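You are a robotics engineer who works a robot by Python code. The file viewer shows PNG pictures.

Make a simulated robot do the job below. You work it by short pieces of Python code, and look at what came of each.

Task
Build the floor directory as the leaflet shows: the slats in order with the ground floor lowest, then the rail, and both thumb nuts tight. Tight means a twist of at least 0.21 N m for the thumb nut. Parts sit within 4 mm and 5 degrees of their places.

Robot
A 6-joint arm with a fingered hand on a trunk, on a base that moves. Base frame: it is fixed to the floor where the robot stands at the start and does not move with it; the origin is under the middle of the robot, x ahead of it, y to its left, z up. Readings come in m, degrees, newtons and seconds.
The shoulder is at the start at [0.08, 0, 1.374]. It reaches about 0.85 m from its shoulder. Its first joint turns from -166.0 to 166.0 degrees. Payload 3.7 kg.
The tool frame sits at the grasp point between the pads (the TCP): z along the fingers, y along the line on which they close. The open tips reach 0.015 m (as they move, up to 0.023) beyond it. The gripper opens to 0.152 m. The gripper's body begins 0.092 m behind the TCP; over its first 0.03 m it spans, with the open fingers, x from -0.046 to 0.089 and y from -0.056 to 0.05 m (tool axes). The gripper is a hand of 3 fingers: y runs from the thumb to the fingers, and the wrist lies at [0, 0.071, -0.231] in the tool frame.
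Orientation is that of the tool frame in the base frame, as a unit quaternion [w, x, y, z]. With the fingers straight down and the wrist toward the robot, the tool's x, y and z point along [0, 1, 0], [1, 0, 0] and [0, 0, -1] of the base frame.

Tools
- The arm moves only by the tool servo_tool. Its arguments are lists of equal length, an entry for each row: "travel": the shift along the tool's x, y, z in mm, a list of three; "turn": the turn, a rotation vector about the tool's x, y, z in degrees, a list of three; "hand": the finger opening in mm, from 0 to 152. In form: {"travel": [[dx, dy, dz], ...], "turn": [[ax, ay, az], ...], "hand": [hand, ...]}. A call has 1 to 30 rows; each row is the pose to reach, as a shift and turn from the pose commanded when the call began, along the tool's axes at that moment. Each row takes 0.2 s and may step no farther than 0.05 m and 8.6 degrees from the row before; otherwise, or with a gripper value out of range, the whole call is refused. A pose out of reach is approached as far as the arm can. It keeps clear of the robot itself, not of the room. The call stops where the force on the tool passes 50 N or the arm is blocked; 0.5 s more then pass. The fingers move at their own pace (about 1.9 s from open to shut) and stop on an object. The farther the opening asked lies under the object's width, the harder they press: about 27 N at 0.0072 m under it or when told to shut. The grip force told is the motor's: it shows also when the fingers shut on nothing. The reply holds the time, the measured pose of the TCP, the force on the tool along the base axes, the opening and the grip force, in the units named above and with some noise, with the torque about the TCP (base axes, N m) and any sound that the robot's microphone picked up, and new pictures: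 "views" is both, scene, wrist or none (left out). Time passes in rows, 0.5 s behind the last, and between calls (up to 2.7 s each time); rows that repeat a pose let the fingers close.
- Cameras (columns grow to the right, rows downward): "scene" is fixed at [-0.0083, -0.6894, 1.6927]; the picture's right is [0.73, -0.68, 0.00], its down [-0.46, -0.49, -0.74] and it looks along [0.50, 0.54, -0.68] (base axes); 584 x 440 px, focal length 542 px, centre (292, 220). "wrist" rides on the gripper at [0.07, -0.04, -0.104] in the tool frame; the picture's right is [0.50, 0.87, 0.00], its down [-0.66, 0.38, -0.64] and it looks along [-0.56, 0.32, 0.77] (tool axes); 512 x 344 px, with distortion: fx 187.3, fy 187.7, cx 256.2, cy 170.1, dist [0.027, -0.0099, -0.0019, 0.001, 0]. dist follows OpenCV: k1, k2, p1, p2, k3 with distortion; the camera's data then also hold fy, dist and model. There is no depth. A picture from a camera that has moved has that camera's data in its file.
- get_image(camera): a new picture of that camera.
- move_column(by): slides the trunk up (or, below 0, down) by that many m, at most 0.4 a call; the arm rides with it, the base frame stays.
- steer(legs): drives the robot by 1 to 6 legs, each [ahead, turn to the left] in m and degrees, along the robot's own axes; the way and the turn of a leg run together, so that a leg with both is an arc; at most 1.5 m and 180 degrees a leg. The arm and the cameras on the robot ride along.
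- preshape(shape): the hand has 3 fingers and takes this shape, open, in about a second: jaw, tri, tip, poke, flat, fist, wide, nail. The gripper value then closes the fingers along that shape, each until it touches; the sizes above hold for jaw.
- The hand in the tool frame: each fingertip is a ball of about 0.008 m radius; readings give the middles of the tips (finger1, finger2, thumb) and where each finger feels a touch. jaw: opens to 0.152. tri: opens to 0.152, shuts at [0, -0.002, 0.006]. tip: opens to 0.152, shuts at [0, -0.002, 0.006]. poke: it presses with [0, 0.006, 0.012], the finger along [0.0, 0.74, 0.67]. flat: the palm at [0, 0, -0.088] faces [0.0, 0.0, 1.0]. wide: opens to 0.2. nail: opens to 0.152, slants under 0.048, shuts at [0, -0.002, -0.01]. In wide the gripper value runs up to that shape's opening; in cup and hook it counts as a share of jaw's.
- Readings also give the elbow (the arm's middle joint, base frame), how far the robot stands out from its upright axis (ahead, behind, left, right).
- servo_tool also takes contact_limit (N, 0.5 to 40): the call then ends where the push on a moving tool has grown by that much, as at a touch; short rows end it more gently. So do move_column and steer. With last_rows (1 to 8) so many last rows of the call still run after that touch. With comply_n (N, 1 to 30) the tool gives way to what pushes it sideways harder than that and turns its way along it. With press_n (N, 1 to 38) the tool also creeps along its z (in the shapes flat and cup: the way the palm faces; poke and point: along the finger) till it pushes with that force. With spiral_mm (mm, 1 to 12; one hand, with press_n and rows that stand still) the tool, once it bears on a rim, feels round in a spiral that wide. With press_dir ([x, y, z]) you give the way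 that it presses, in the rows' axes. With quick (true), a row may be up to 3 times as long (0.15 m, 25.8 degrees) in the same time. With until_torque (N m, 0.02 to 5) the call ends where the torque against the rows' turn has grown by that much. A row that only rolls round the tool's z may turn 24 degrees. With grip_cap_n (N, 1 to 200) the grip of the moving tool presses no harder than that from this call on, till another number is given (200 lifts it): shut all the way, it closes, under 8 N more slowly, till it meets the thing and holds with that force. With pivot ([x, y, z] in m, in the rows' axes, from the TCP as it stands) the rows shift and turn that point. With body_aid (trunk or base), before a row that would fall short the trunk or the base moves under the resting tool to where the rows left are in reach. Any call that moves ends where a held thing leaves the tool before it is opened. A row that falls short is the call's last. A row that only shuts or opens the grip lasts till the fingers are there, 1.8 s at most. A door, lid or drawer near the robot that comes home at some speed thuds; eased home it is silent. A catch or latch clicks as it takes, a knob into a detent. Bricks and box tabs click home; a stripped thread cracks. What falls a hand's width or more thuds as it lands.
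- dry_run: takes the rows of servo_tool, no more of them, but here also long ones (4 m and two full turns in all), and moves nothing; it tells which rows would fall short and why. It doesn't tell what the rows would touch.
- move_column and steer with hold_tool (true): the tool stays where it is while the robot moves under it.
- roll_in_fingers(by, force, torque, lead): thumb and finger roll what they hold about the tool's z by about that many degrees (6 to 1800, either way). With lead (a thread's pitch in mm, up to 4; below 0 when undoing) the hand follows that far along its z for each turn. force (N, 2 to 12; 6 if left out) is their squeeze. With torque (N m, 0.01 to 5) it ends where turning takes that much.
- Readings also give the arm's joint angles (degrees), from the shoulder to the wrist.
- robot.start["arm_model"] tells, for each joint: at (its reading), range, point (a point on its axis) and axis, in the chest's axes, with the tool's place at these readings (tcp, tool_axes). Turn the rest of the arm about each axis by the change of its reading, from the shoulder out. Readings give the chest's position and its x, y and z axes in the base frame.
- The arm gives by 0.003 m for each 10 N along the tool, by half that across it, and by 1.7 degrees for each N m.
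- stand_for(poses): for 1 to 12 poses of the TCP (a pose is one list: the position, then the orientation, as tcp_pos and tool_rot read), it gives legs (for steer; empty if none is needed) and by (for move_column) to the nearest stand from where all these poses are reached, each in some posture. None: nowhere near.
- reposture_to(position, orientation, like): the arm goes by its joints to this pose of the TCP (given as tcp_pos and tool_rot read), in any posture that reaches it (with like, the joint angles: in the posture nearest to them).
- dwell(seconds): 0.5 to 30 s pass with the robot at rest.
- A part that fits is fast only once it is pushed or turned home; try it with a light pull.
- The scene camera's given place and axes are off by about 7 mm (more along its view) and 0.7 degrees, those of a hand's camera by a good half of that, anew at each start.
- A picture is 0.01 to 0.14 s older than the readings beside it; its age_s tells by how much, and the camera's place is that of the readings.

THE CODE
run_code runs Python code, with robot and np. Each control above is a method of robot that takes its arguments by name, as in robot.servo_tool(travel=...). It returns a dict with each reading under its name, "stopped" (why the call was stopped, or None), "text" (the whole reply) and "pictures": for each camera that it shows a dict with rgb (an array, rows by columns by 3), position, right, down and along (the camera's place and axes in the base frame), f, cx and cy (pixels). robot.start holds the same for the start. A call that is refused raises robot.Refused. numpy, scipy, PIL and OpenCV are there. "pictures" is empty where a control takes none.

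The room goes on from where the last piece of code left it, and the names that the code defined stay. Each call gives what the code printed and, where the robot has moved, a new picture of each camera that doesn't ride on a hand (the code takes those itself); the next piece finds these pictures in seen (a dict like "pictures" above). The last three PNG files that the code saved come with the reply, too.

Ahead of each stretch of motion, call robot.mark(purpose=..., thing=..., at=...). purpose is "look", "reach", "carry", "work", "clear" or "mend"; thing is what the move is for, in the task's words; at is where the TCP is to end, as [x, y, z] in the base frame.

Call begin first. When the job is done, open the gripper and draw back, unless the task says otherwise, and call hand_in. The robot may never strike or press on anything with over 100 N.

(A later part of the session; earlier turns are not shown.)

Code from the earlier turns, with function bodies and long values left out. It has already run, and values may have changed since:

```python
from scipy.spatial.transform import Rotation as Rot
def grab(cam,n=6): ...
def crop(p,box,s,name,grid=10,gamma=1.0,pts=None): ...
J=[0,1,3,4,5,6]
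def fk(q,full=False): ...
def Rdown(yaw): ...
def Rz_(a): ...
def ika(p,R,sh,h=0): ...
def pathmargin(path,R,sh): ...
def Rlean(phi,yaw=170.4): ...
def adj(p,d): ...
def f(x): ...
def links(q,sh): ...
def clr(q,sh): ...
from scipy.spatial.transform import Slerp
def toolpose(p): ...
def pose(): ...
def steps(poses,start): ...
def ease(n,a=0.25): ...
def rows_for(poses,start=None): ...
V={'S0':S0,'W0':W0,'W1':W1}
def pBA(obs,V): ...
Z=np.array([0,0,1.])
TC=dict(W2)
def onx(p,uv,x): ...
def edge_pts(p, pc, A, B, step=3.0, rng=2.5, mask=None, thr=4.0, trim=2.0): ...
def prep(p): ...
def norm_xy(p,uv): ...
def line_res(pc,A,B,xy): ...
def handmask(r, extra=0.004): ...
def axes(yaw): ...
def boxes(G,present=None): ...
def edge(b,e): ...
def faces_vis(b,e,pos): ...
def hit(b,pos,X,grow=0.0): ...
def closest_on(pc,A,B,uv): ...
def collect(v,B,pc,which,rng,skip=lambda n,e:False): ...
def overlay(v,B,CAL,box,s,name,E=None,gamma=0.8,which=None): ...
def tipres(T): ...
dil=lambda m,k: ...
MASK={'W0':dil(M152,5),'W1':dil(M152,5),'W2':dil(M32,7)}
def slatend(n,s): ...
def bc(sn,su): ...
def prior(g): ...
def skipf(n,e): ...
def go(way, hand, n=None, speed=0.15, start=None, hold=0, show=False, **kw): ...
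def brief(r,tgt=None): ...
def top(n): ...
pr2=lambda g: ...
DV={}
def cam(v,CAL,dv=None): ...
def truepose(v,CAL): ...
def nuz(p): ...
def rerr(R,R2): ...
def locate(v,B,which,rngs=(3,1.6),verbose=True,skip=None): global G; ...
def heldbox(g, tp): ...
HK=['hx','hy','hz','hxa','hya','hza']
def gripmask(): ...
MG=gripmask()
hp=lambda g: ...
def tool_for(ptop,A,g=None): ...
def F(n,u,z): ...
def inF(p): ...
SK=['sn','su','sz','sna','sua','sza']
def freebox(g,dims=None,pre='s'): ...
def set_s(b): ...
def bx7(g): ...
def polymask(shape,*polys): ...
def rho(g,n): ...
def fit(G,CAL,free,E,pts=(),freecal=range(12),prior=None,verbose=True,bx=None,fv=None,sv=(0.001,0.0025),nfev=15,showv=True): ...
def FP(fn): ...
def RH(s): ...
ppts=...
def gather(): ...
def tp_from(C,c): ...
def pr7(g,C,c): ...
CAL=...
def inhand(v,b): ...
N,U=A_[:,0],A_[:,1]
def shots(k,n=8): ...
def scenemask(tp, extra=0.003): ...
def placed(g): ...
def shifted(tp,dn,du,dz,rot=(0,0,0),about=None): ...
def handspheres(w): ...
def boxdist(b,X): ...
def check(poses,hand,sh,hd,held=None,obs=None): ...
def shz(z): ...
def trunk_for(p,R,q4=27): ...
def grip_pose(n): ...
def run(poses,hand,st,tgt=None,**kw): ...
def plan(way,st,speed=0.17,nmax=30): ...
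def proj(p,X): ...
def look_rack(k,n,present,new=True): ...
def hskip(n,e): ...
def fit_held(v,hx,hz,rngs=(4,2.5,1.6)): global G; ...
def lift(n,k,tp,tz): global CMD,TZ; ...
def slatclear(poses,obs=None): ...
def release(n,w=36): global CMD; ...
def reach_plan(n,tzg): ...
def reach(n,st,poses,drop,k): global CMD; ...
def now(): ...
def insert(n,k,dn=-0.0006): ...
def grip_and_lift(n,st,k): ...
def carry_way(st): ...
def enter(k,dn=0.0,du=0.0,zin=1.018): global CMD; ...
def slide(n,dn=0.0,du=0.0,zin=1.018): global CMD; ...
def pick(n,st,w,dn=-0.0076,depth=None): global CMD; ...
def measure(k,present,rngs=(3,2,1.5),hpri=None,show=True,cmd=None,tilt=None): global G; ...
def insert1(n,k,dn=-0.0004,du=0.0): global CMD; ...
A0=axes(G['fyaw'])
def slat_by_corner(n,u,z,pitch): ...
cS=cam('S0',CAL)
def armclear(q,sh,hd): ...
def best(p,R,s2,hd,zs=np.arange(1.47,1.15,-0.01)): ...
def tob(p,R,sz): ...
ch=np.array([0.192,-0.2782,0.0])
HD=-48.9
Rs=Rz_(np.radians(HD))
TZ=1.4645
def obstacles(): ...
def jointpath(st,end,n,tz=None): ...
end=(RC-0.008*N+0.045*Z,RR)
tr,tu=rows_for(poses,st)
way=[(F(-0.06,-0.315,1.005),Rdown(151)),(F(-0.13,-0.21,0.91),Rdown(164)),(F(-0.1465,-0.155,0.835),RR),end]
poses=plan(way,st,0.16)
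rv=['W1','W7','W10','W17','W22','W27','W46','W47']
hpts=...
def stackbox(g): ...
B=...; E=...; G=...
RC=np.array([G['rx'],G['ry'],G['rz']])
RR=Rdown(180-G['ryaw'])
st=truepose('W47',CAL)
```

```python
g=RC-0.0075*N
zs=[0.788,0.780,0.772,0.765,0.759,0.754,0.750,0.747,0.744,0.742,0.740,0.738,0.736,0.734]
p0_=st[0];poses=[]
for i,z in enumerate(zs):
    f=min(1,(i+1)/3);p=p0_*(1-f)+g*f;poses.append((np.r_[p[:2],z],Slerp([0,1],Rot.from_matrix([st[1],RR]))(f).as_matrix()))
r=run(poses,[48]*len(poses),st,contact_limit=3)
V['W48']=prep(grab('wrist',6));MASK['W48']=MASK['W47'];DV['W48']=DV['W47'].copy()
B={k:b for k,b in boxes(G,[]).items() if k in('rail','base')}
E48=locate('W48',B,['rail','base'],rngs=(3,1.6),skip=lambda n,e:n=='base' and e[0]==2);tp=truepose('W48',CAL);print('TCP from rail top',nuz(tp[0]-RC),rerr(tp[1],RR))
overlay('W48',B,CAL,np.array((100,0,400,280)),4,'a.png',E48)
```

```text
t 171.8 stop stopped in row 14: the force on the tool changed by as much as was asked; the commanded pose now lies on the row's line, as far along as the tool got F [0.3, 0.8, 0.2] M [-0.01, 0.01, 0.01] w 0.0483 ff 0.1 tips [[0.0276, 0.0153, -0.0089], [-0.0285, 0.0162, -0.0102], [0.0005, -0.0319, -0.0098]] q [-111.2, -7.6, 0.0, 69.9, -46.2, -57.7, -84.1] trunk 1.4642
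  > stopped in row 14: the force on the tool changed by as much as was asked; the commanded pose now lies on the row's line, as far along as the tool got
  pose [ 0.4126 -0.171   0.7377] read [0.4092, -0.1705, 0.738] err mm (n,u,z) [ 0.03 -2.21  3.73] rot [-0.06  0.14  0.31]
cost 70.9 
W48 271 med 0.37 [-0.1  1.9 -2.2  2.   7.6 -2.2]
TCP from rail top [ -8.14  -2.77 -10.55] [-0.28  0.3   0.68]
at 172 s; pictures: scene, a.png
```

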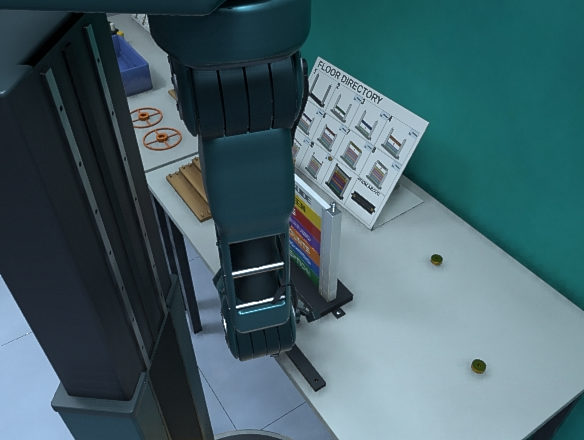

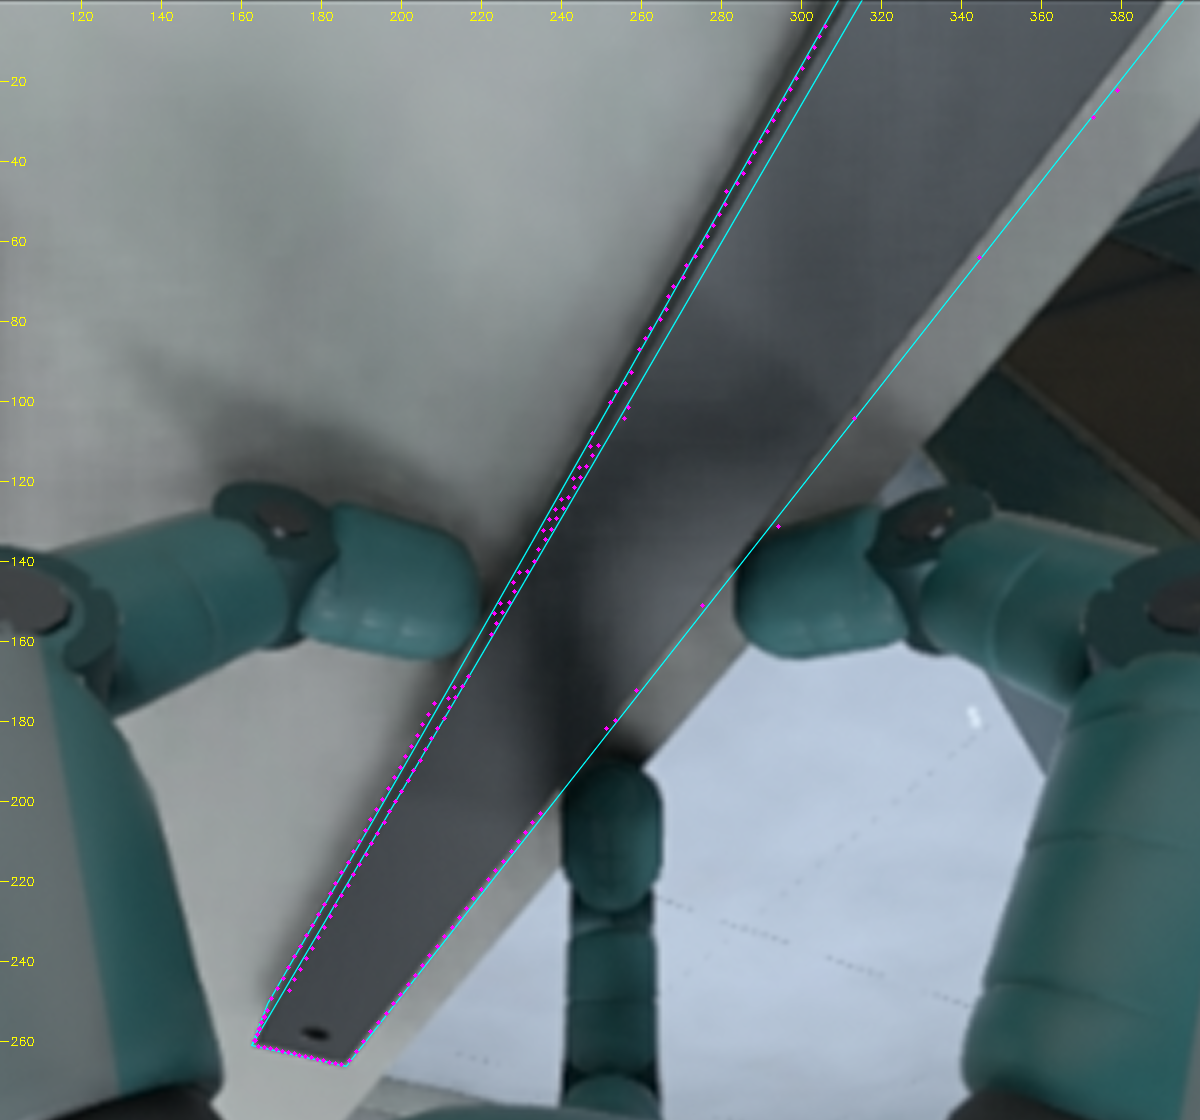

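```python
r=robot.servo_tool(travel=[[0,0,0]]*2,turn=[[0,0,0]]*2,hand=[0,0],grip_cap_n=14);brief(r)
V['W49']=prep(grab('wrist',6));crop(V['W49'],(100,0,400,280),4,'a.png',grid=20,gamma=0.7)
```

```text
t 173.2 stop None F [-0.7, -0.5, 2.0] M [-0.05, 0.02, -0.01] w 0.0376 ff 0.0 tips [[0.0169, 0.0094, -0.0086], [-0.0203, 0.0114, -0.0103], [0.0004, -0.0305, -0.0102]] q [-111.2, -7.7, 0.0, 70.0, -46.2, -57.8, -84.1] trunk 1.4643
  > mean force: [0.12, -0.14, 0.32]
  > touch: [[0.0172, 0.0058, -0.0039], -, [0.0007, -0.023, -0.0105]]
  pose [ 0.4123 -0.1713  0.7382] read [0.4089, -0.1709, 0.7385]
at 173 s; pictures: scene, a.png
```

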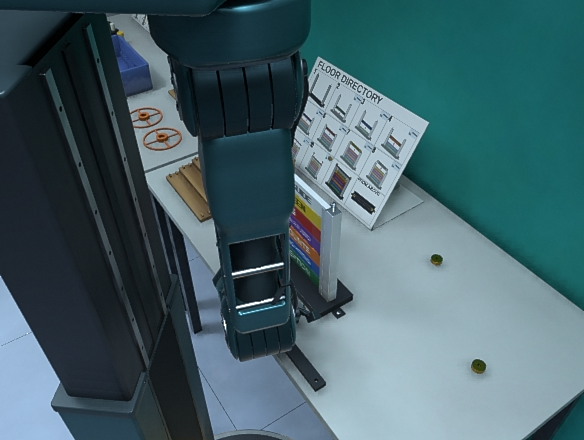

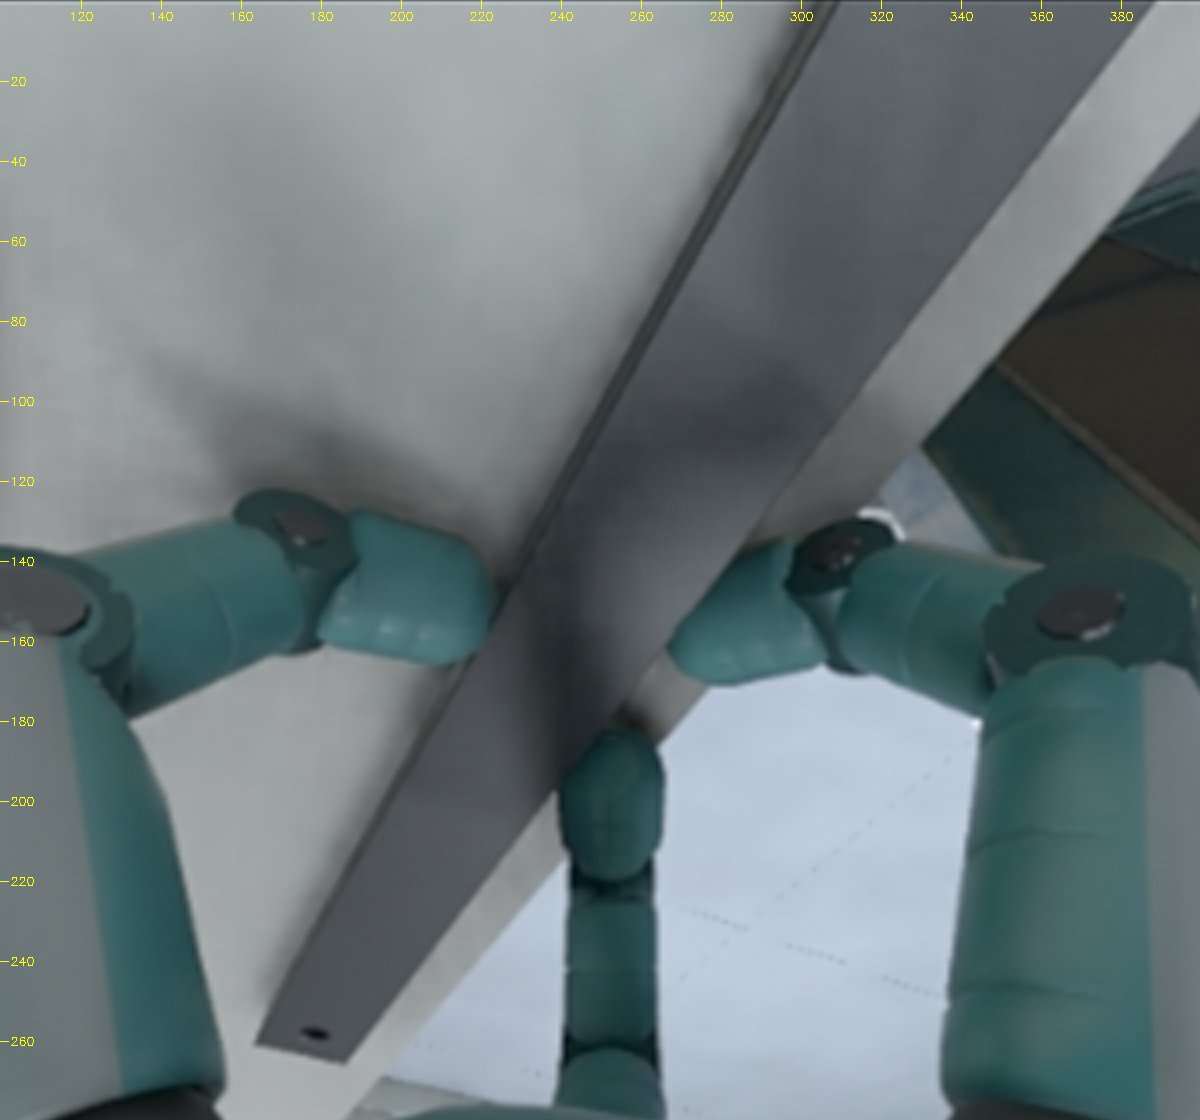

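```python
r=robot.servo_tool(travel=[[0,0,0]]*3,turn=[[0,0,0]]*3,hand=[0,0,0]);brief(r)
V['W50']=prep(grab('wrist',6));crop(V['W50'],(100,0,400,280),4,'a.png',grid=20,gamma=0.7)
```

```text
t 174.2 stop None F [-1.5, 0.2, 1.8] M [0.0, 0.0, -0.03] w 0.0338 ff 14.1 tips [[0.0112, 0.0072, -0.0115], [-0.0127, 0.0077, -0.0126], [0.0001, -0.0312, -0.0104]] q [-111.2, -7.7, 0.0, 70.0, -46.2, -57.8, -84.1] trunk 1.4643
  > mean force: [-0.39, -0.05, 1.3]
  > touch: [[0.0101, -0.0004, -0.005], [-0.0093, -0.0003, -0.0076], [0.0003, -0.0268, -0.0098]]
  pose [ 0.4123 -0.1709  0.738 ] read [0.409, -0.1706, 0.7384]
at 174 s; pictures: scene, a.png
```

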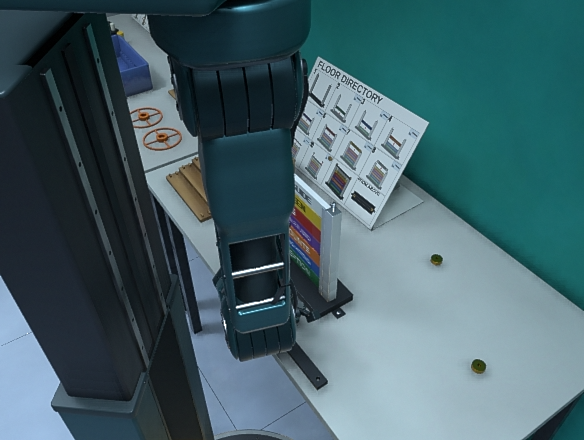

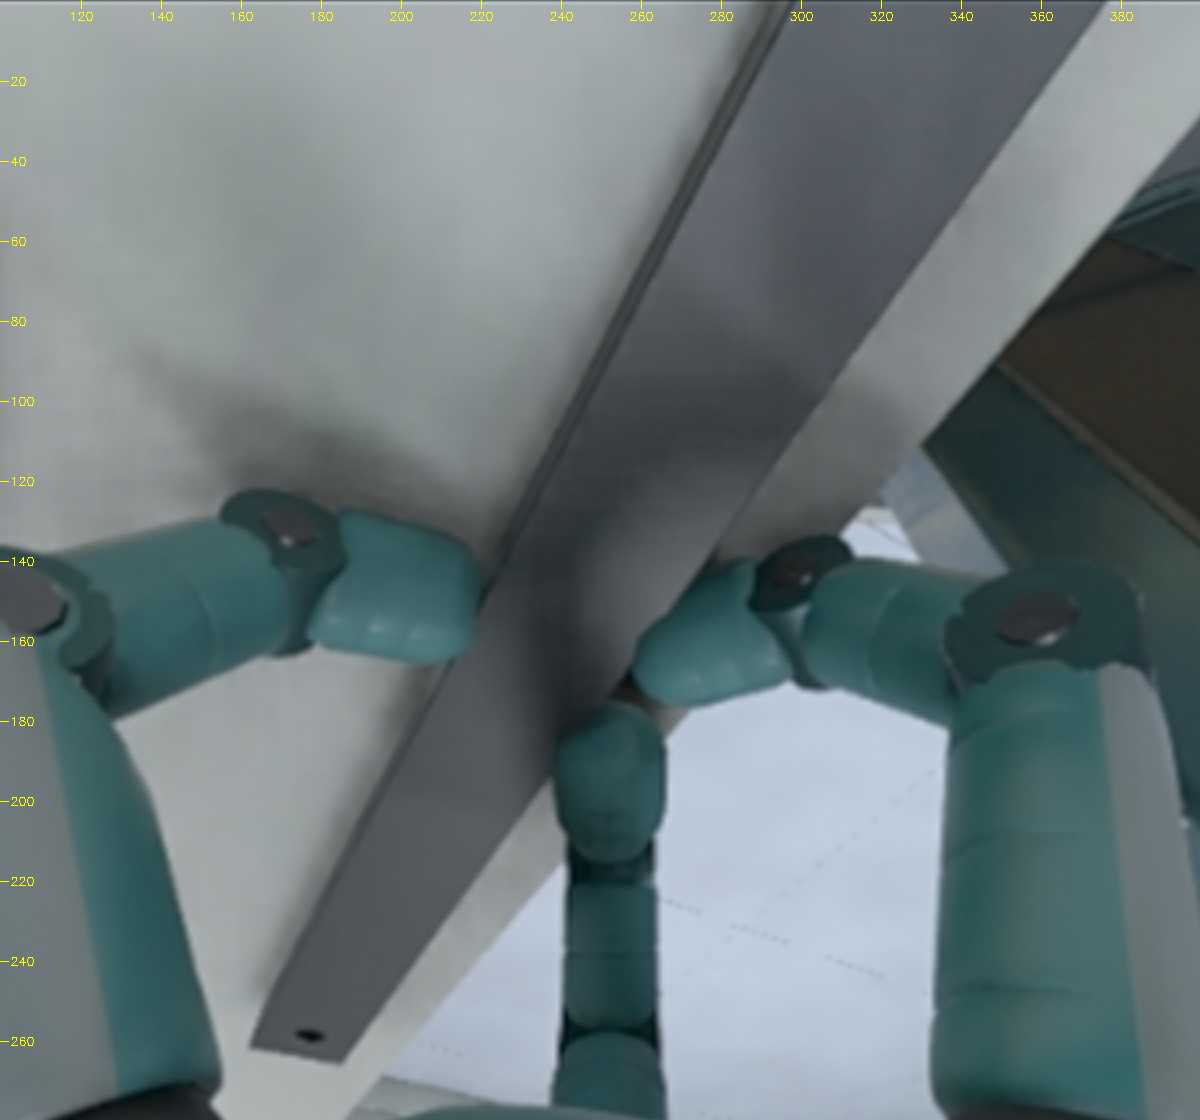

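```python
robot.mark(purpose='carry',thing='rail',at=F(-0.012,0,1.011).round(4).tolist())
zz=[3,8,16,24,32,40,45]
r=robot.servo_tool(travel=[[0,0,-z] for z in zz],turn=[[0,0,0]]*len(zz),hand=[0]*len(zz));brief(r)
V['W51']=prep(grab('wrist',8));V['S51']=prep(grab('scene',8))
MR=polymask((344,512),[[55,130],[150,115],[185,120],[222,138],[223,160],[215,170],[175,170],[135,185],[162,272],[160,344],[40,344]],[[236,180],[256,170],[254,160],[275,135],[315,128],[400,135],[420,344],[232,344]]);MASK['W51']=MR
def railheld(g,tp):
    g=dict(g);g.update(T=g['rw'],L=g['rl'],H=g['rt']);return heldbox(g,tp)
G.update(hx=-0.0015,hy=-0.012,hz=-0.013,hxa=0,hya=0,hza=0)
tp=truepose('W51',CAL);bx=lambda g:{'hrail':railheld(g,tp)}
for i,rg in enumerate((6,4,2.5,1.6)):
    Eh=collect('W51',bx(G),cam('W51',CAL),['hrail'],rg)
    G,_=fit(G,CAL,HK,Eh,freecal=[],fv=[],bx=bx,verbose=i==3,prior=lambda g:np.array([(g['hx']+0.0015)/0.002,(g['hz']+0.013)/0.002,g['hxa']/3]))
overlay('W51',bx(G),CAL,np.array((100,0,400,280)),4,'a.png',Eh,gamma=0.7)
crop(V['S51'],(280,290,350,400),8,'b.png',gamma=0.7)
```

```text
t 176.2 stop None F [0.2, -0.7, -1.0] M [-0.02, 0.01, -0.01] w 0.0336 ff 14.0 tips [[0.0112, 0.0072, -0.0115], [-0.0127, 0.0077, -0.0126], [0.0001, -0.0312, -0.0104]] q [-111.3, -11.9, 0.0, 84.9, -42.1, -65.6, -92.5] trunk 1.4643
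  > touch: [[0.0095, -0.0006, -0.0052], [-0.0108, 0.0003, -0.0089], [-0.0002, -0.0271, -0.0098]]
  pose [ 0.4101 -0.1699  0.783 ] read [0.4082, -0.1697, 0.783] 
cost 10.7 hx=-0.0041(0.0016) hy=-0.0124(0.0001) hz=-0.0121(0.0003) hxa=2.00(0.52) hya=-0.20(0.18) hza=-0.62(0.05)
W51 252 med 0.19 [0. 0. 0. 0. 0. 0.]
at 176 s; pictures: scene, a.png, b.png
```

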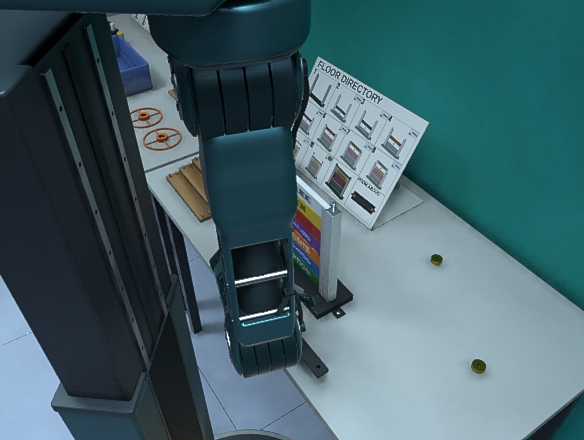

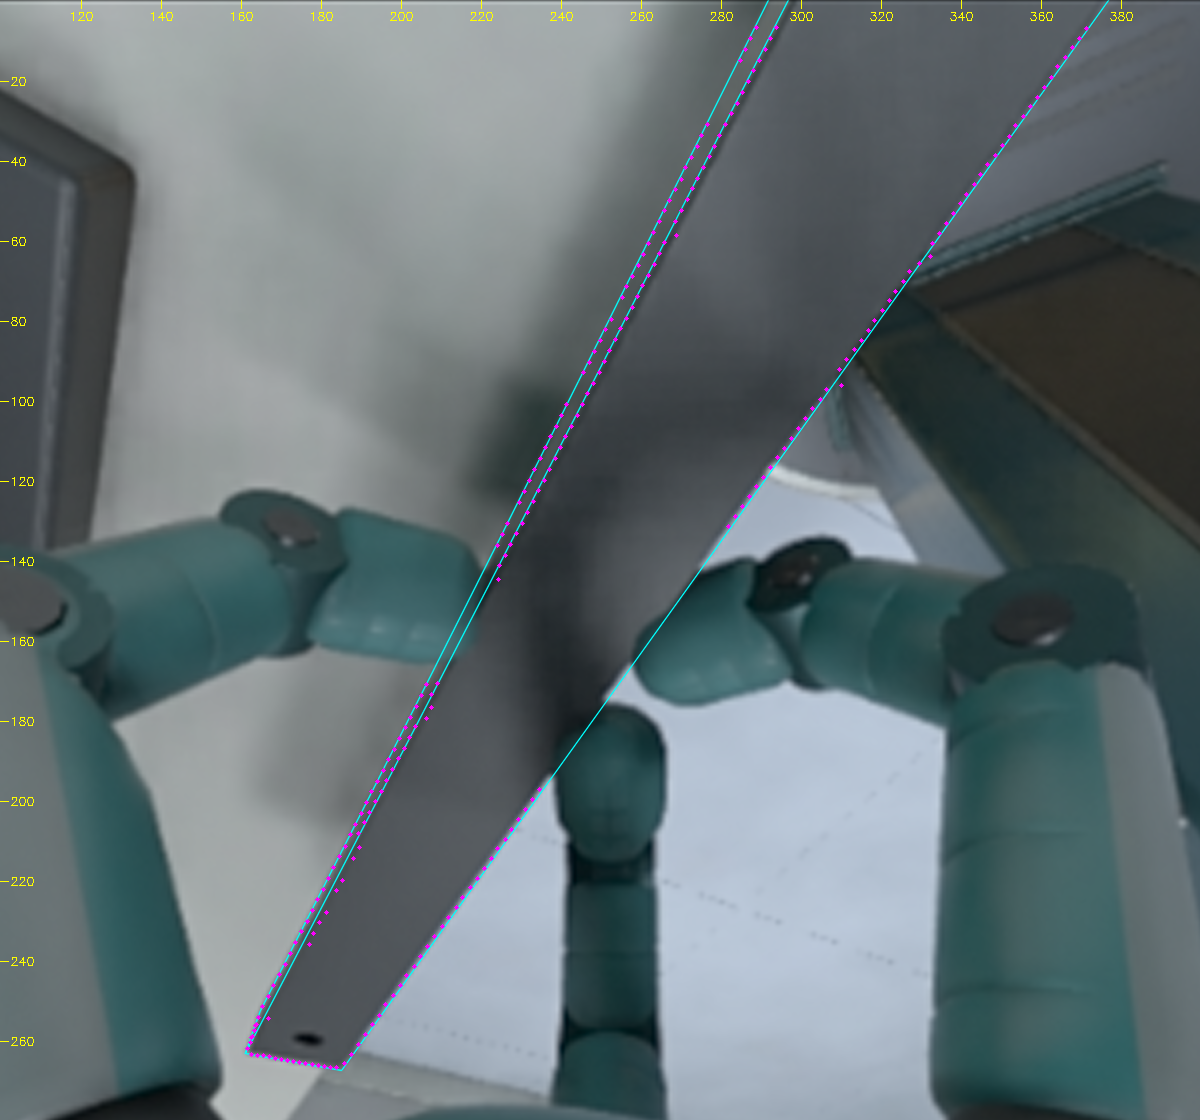

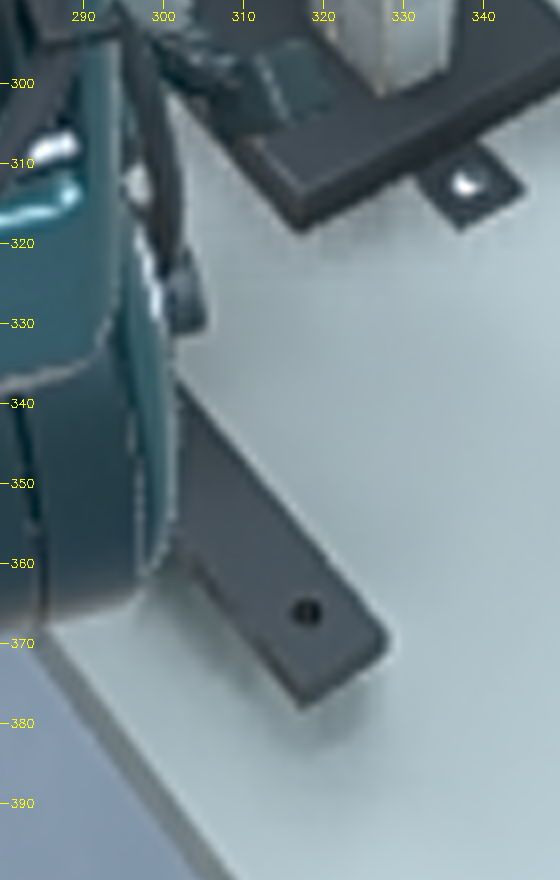

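```python
G['hx']=-0.003;G['hxa']=1.0
def railclear(poses):
    d=[]
    for tp in poses:
        c,A,h=railheld(G,tp);X=np.array([c+A@(h*[a,b,z]) for a in(-1,1) for b in np.linspace(-1,1,25) for z in(-1,1)])
        d.append(min(boxdist(b,X).min() for b in obstacles()))
    print('rail clearance',np.round(d,3))
st=pose();pt,Rt=tool_for(F(0,0,1.054),A0);print(inF(st[0]),inF(pt))
way=[(F(-0.143,-0.115,0.86),Rt),(F(-0.115,-0.045,0.985),Rt),(F(-0.07,-0.008,1.05),Rt),(F(-0.03,-0.003,1.053),Rt),(pt,Rt)]
poses=plan(way,st,0.11);check(poses,[36]*30,shz(TZ),HD);railclear(poses)
for p,R in poses[::3]+poses[-1:]:print(inF(p),ika(p,R,shz(TZ),HD)[0][J].round(0))
tr,tu=rows_for(poses,st);print(robot.dry_run(travel=tr,turn=tu,hand=[0]*len(tr))['text'])
```

```text
[-0.1484 -0.1502  0.783 ] [-0.0127 -0.0029  1.0421]
hand clearance -0.006, arm axis to posts 0.204, joint margin 8.4
rail clearance [0.079 0.083 0.09  0.101 0.106 0.103 0.1   0.096 0.091 0.085 0.078 0.069 0.057 0.044 0.03  0.021 0.019 0.013 0.01 ]
[-0.1483 -0.1484  0.7873] [-111.  -12.   86.  -42.  -66.  -94.]
[-0.146  -0.1297  0.8295] [-111.  -11.   95.  -39.  -75. -100.]
[-0.138  -0.0956  0.8966] [-112.   -6.  105.  -37.  -87. -109.]
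[-0.1231 -0.058   0.9618] [-111.    2.  111.  -37.  -97. -117.]
[-0.0954 -0.0214  1.0279] [-109.   13.  112.  -38. -106. -127.]
[-0.0394 -0.0039  1.0528] [-102.   21.  106.  -35. -104. -132.]
[-0.0127 -0.0029  1.0421] [ -98.   22.  101.  -34.  -99. -133.]
[-0.0127 -0.0029  1.0421] [ -98.   22.  101.  -34.  -99. -133.]
every row is in reach
fingertips at the last pose, as now bent (base frame): [[0.559, -0.058, 1.054], [0.564, -0.033, 1.056], [0.599, -0.053, 1.052]]
at 176 s; pictures: scene
```

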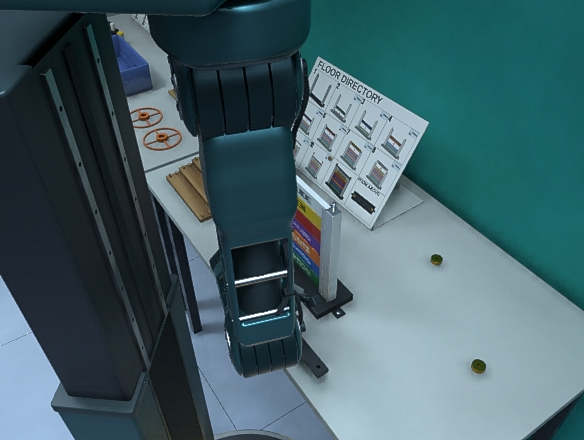

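```python
r=run(poses,[0]*len(poses),st);CMD=way[-1]
shots(52,8);MASK['W52']=MR
crop(V['W52'],(100,0,400,280),4,'a.png',grid=20,gamma=0.8)
crop(V['W52'],(150,215,210,275),16,'b.png',grid=10,gamma=0.9)
crop(V['S52'],(295,165,355,230),15,'c.png',gamma=0.8)
```

```text
t 180.4 stop None F [-0.2, 0.4, -1.4] M [0.02, 0.0, 0.02] w 0.0336 ff 14.0 tips [[0.0112, 0.0072, -0.0115], [-0.0127, 0.0077, -0.0126], [-0.0001, -0.031, -0.0113]] q [-98.8, 22.1, 0.0, 100.4, -33.9, -99.0, -132.2] trunk 1.4643
  > touch: [[0.01, 0.0, -0.0055], [-0.0107, -0.0002, -0.0081], [0.0002, -0.026, -0.0087]]
  pose [ 0.5701 -0.0473  1.0407] read [0.5684, -0.0467, 1.0408] err mm (n,u,z) [ 0.79  0.97 -1.38] rot [-0.06 -0.12 -0.15]
at 180 s; pictures: scene, a.png, b.png, c.png
```

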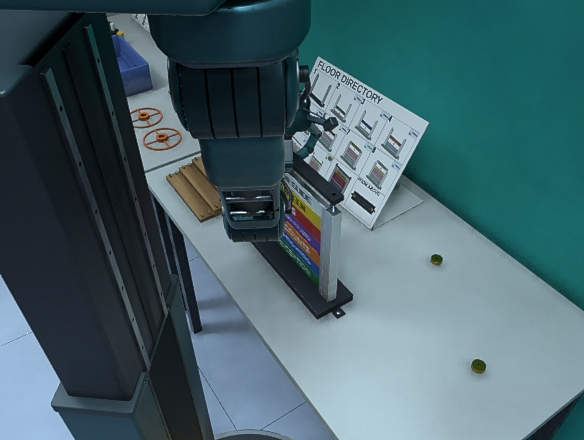

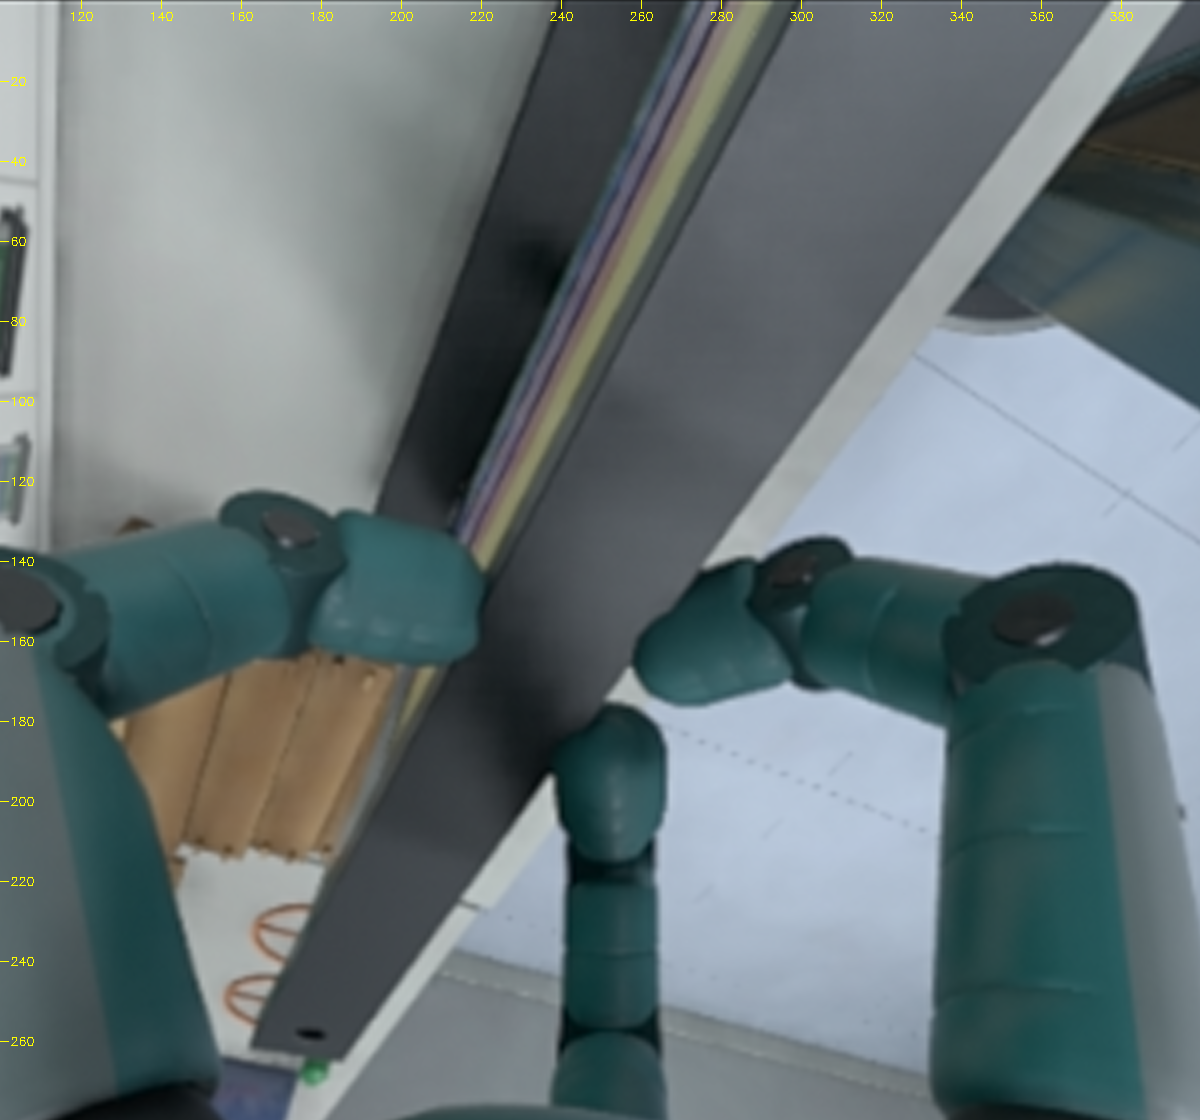

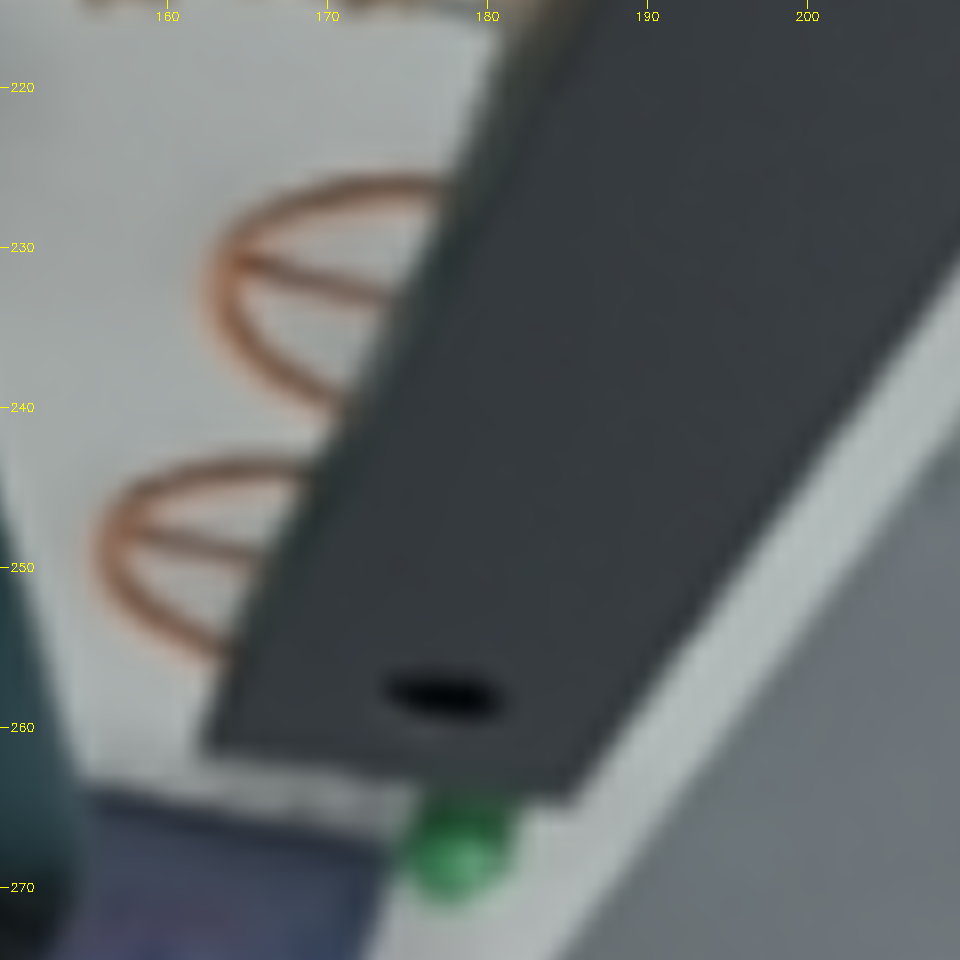

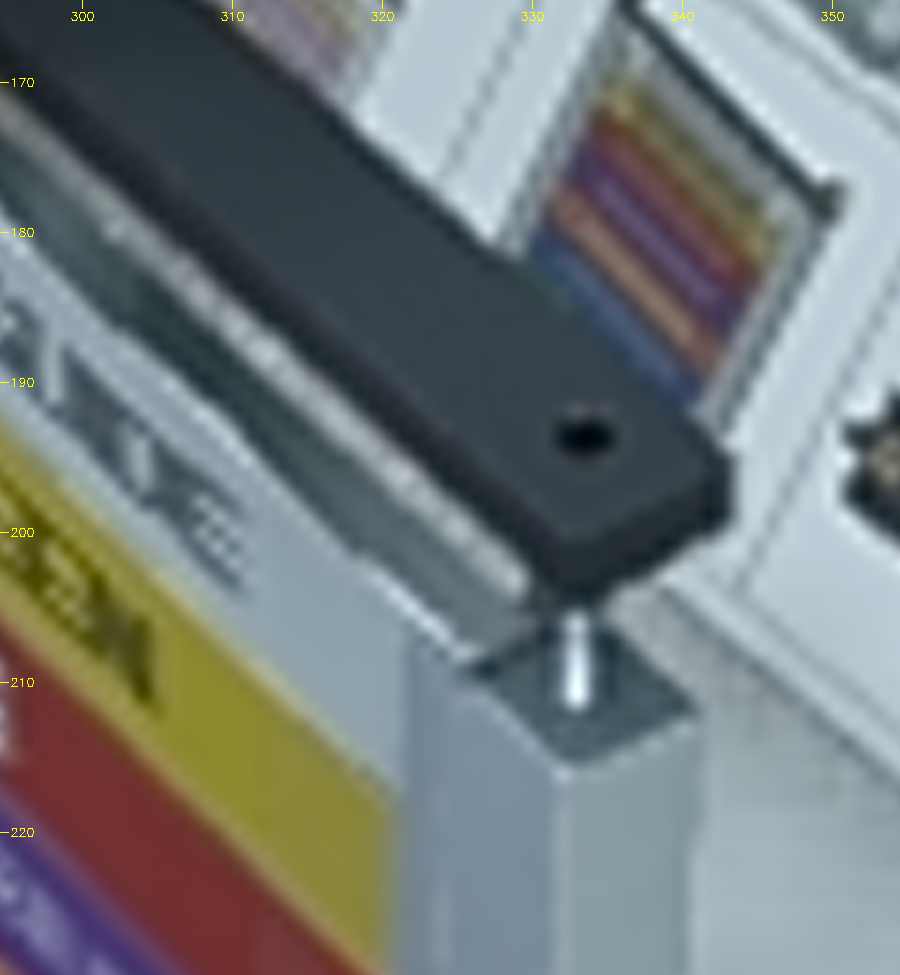

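```python
MASK['W45']=polymask((344,512),[[60,130],[150,110],[200,110],[212,135],[205,155],[175,168],[135,185],[162,272],[160,344],[40,344]],[[236,185],[270,185],[270,344],[236,344]],[[286,130],[330,110],[435,130],[435,344],[335,344],[335,170],[286,158]])
cols=['green','blue','orange','purple','red','yellow','white']
for c in cols:G['p'+c+'n']=0.0;G['p'+c+'a']=0.0;G['p'+c+'u']=0.0
G.update(ten=-0.167,tea=0.0)
def bxF(g,rail=False):
    B={k:b for k,b in boxes(g,[]).items() if k!='rail' or rail};A=axes(g['fyaw']);c0_=np.array([g['fx'],g['fy'],0])
    for i,c in enumerate(cols):
        B[c]=(c0_+A@[g['p'+c+'n'],g['p'+c+'u'],g['bz']+(i+0.5)*g['H']],axes(g['fyaw']+g['p'+c+'a']),np.array([g['T'],g['L'],g['H']])/2)
    At=axes(g['fyaw']+g['tea']);B['table']=(c0_+At@[g['ten']+0.3,-0.026,g['rz']-g['rt']-0.015],At,np.array([0.3,0.553,0.015]))
    return B
skF=lambda n,e:(n.startswith('post') and e[0]!=2) or (n=='table' and e!=(1,-1,1)) or (n in cols and not(n=='white' and e[2]==1 and e[0] in(0,1)))
for rg in(3,1.6):
    B=bxF(G,True);E45=collect('W45',B,cam('W45',CAL),['base','rail','white','table'],rg,skF)
    G,_=fit(G,CAL,['pwhiten','pwhitea','pwhiteu','ten','tea'],E45,[('W45',RH(1),np.array([307.3,94.3]),0.3)],freecal=[],bx=lambda g:bxF(g,True),prior=lambda g:np.array([g['pwhiten']/0.0007,g['pwhitea']/0.3,g['pwhiteu']/0.001]),verbose=rg<2)
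def studpts(s,r=0.003):
    return [F(a*r,s*G['hs'],z) for a in(-1,0,1) for z in(G['pz'],G['pz']+G['sth'])]
B=bxF(G,True)
overlay('W45',{k:B[k] for k in('white','base','table','postL')},CAL,np.array((170,0,400,240)),4,'a.png',E45)
crop(V['W45'],(180,180,220,222),24,'b.png',grid=5,pts=np.r_[proj(cam('W45',CAL),studpts(1)),proj(cam('W45',CAL),[F(a*G['pw']/2,b,G['pz']) for a in(-1,1) for b in(G['gb'],G['pout'],G['pin'])])])
crop(V['S45'],(318,195,346,223),30,'c.png',grid=5,pts=proj(cS,[F(0,-G['hs'],G['pz']),F(0,-G['hs'],G['pz']+G['sth'])]+[F(0,-G['hs'],z)+a*0.003*cS['right'] for a in(-1,1) for z in(G['pz'],G['pz']+0.01,G['pz']+G['sth'])]))
```

```text
cost 8.0 pwhiten=-0.0007(0.0004) pwhitea=-0.01(0.11) pwhiteu=-0.0000(0.0010) ten=-0.1694(0.0004) tea=-0.02(0.13)
W45 304 med 0.08 [ 0.2 -0.1  0.5 -1.3  1.4  1.9]
at 180 s; pictures: a.png, b.png, c.png
```

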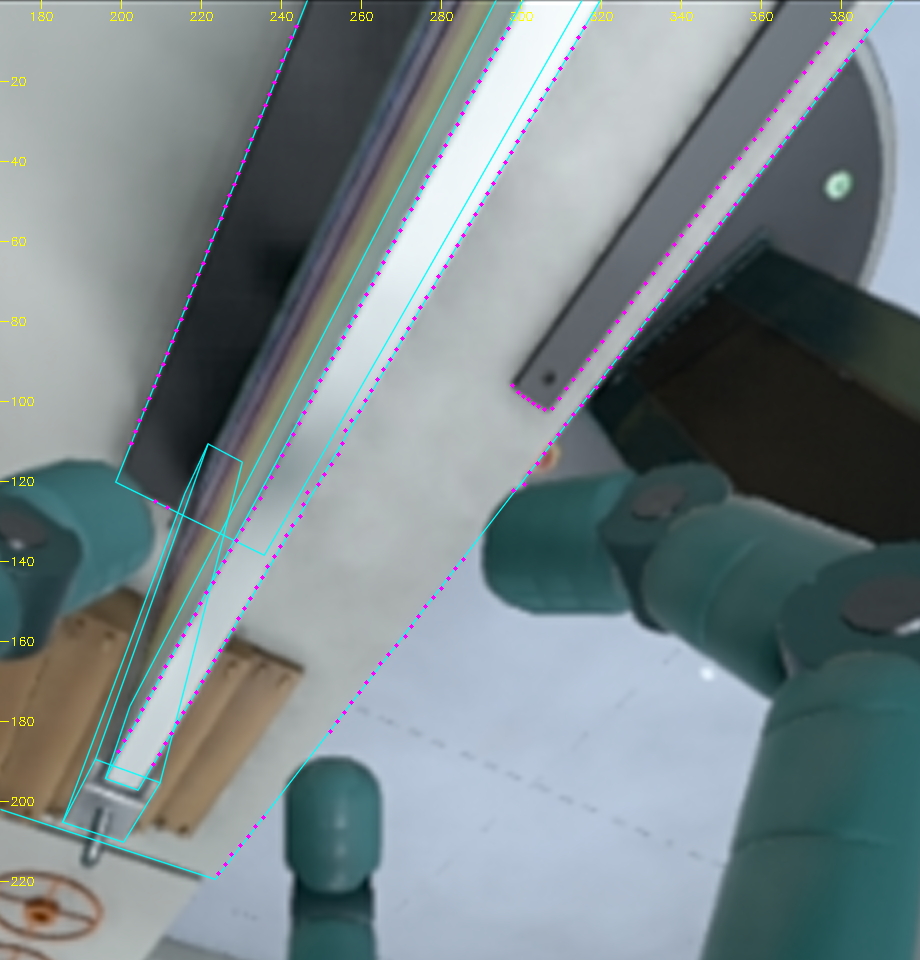

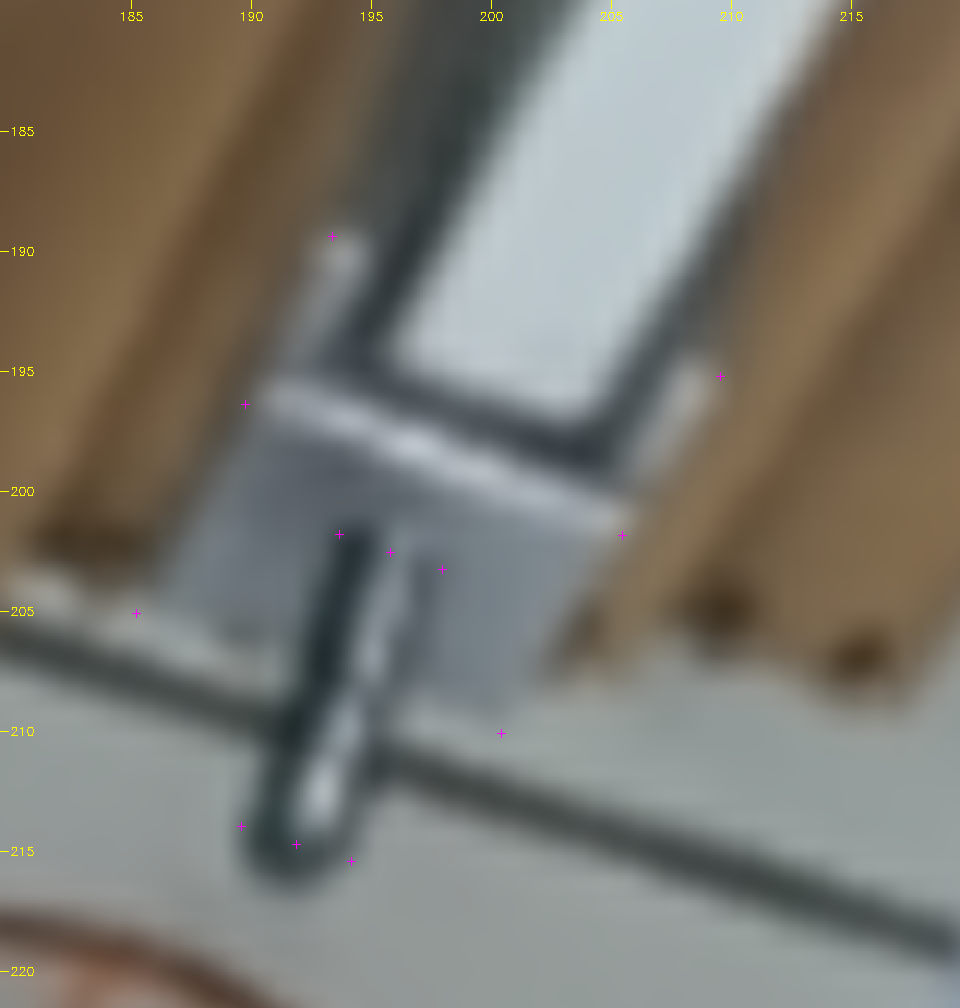

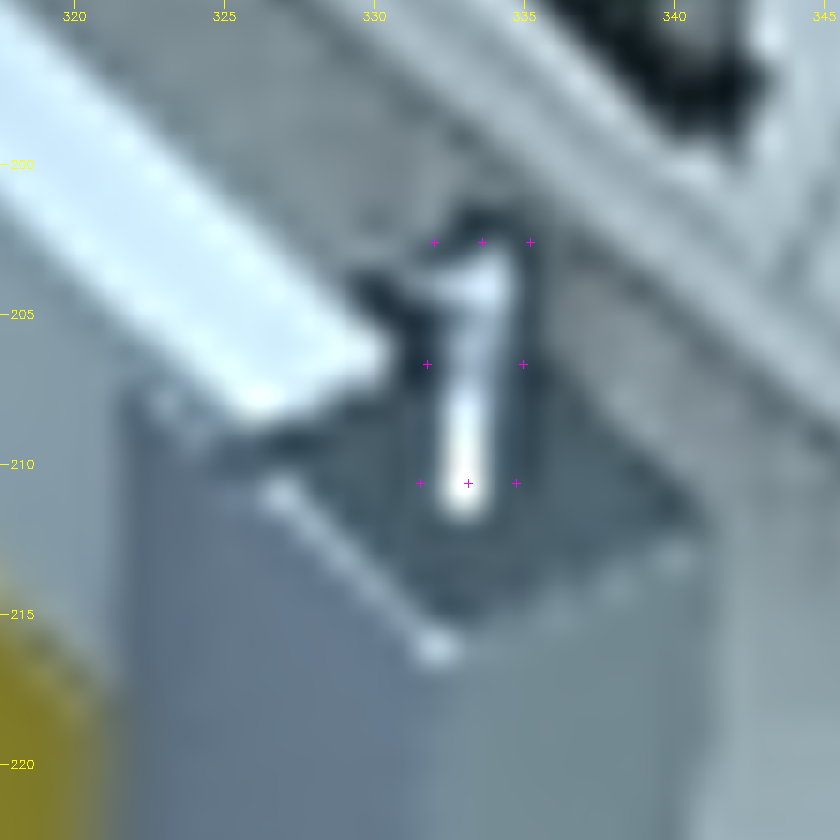

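```python
def blob(p,uv,r=5):
    a=p['rgb'].mean(2);x0,y0=int(round(uv[0])),int(round(uv[1]));w=a[y0-r+1:y0+r,x0-r-1:x0+r+2];bg=np.percentile(w,55);d=np.clip(bg-w-0.25*(bg-w.min()),0,None)
    yy,xx=np.mgrid[y0-r+1:y0+r,x0-r-1:x0+r+2];return np.array([(d*xx).sum(),(d*yy).sum()])/d.sum()
def rbox(g):return freebox(g,np.array([g['rw'],g['rl'],g['rt']]))
def hole(s,low=False):
    def fn(g):
        c,A,h=rbox(g);return c+s*A[:,1]*g['hs']+A[:,2]*h[2]*(-1 if low else 1)
    return fn
def bxR(g):
    B=bxF(g);B['hrail']=rbox(g);return B
def measure_rail(k,hw,hs_,show=True,rngs=(3,2,1.5),extra=()):
    global G
    w,s='W%d'%k,'S%d'%k;MASK[w]=MR;MASK[s]=polymask((440,584),[[0,0],[345,0],[345,135],[315,160],[298,160],[296,440],[0,440]])
    set_s(railheld(G,truepose(w,CAL)));pts=[]
    if hw is not None:pts.append((w,hole(1),blob(V[w],hw,4),0.15))
    if hs_ is not None:pts.append((s,hole(-1),blob(V[s],hs_,3),0.12))
    print([p[2].round(2) for p in pts]);hx0=G['hx']
    def pr(g,C,c):
        p,R=tp_from(C[w],c);b=rbox(g);h=R.T@(b[0]+b[1][:,2]*b[2][2]-p);return np.array([(h[0]-hx0)/0.002,(h[2]+0.0125)/0.001,g['sua']/3])
    sk=lambda n,e:(n.startswith('post') and e[0]!=2) or (n=='table' and e!=(1,-1,1)) or (n in cols and not(n=='white' and e==(1,1,-1)))
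    for it,rg in enumerate(rngs):
        B=bxR(G);Em=collect(w,B,cam(w,CAL),['hrail','base','table','postL']+list(extra),rg,sk)+collect(s,B,cam(s,CAL),['hrail'],min(rg,2))
        G,_=fit(G,CAL,SK,Em,pts,freecal=[],bx=bxR,prior=pr,verbose=it==len(rngs)-1)
    G.update(inhand(w,rbox(G)));print({k:round(float(G[k]),4) for k in HK})
    for nm,sg in(('L',1),('R',-1)):print(nm,'hole, lower mouth, from stud tip (n,u,z mm)',((inF(hole(sg,True)(G))-[0,sg*G['hs'],G['pz']+G['sth']])*1000).round(2))
    print('hole residuals',[(proj(cam(v,CAL),fn(G))[0]-uv).round(2) for v,fn,uv,sg in pts])
    if show:
        B=bxR(G);overlay(w,{n:B[n] for n in('hrail','base','table','postL','white')},CAL,np.array((140,0,400,280)),4,'a.png',Em)
        overlay(s,{'hrail':B['hrail']},CAL,np.array((290,155,355,225)),12,'b.png',Em)
measure_rail(52,(177.3,258.2),(333.5,193.7))
measure_rail(52,(177.3,258.2),(333.5,193.7),extra=['white'])
```

```text
[array([177.38, 258.05]), array([333.51, 193.68])]
cost 23.5 sn=-0.0001(0.0004) su=0.0008(0.0005) sz=1.0528(0.0006) sna=-0.40(0.14) sua=-1.90(0.49) sza=-0.23(0.07)
S52 64 med 0.2 [0. 0. 0. 0. 0. 0.]
W52 362 med 0.12 [ 0.5  0.2  0.2 -1.5  0.8  0.4]
{'hx': -0.0028, 'hy': -0.0123, 'hz': -0.0122, 'hxa': 2.8635, 'hya': 0.1906, 'hza': -0.5201}
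L hole, lower mouth, from stud tip (n,u,z mm) [0.91 0.74 7.78]
R hole, lower mouth, from stud tip (n,u,z mm) [-0.26  0.75  9.77]
hole residuals [array([-0.36,  0.13]), array([ 0.03, -0.04])]
[array([177.38, 258.05]), array([333.51, 193.68])]
cost 23.5 sn=-0.0001(0.0004) su=0.0008(0.0005) sz=1.0528(0.0006) sna=-0.40(0.14) sua=-1.89(0.49) sza=-0.23(0.07)
S52 64 med 0.2 [0. 0. 0. 0. 0. 0.]
W52 360 med 0.11 [ 0.5  0.2  0.2 -1.5  0.8  0.4]
{'hx': -0.0027, 'hy': -0.0123, 'hz': -0.0122, 'hxa': 2.8588, 'hya': 0.1881, 'hza': -0.52}
L hole, lower mouth, from stud tip (n,u,z mm) [0.91 0.73 7.8 ]
R hole, lower mouth, from stud tip (n,u,z mm) [-0.26  0.74  9.77]
hole residuals [array([-0.36,  0.13]), array([ 0.03, -0.04])]
at 180 s; pictures: a.png, b.png
```

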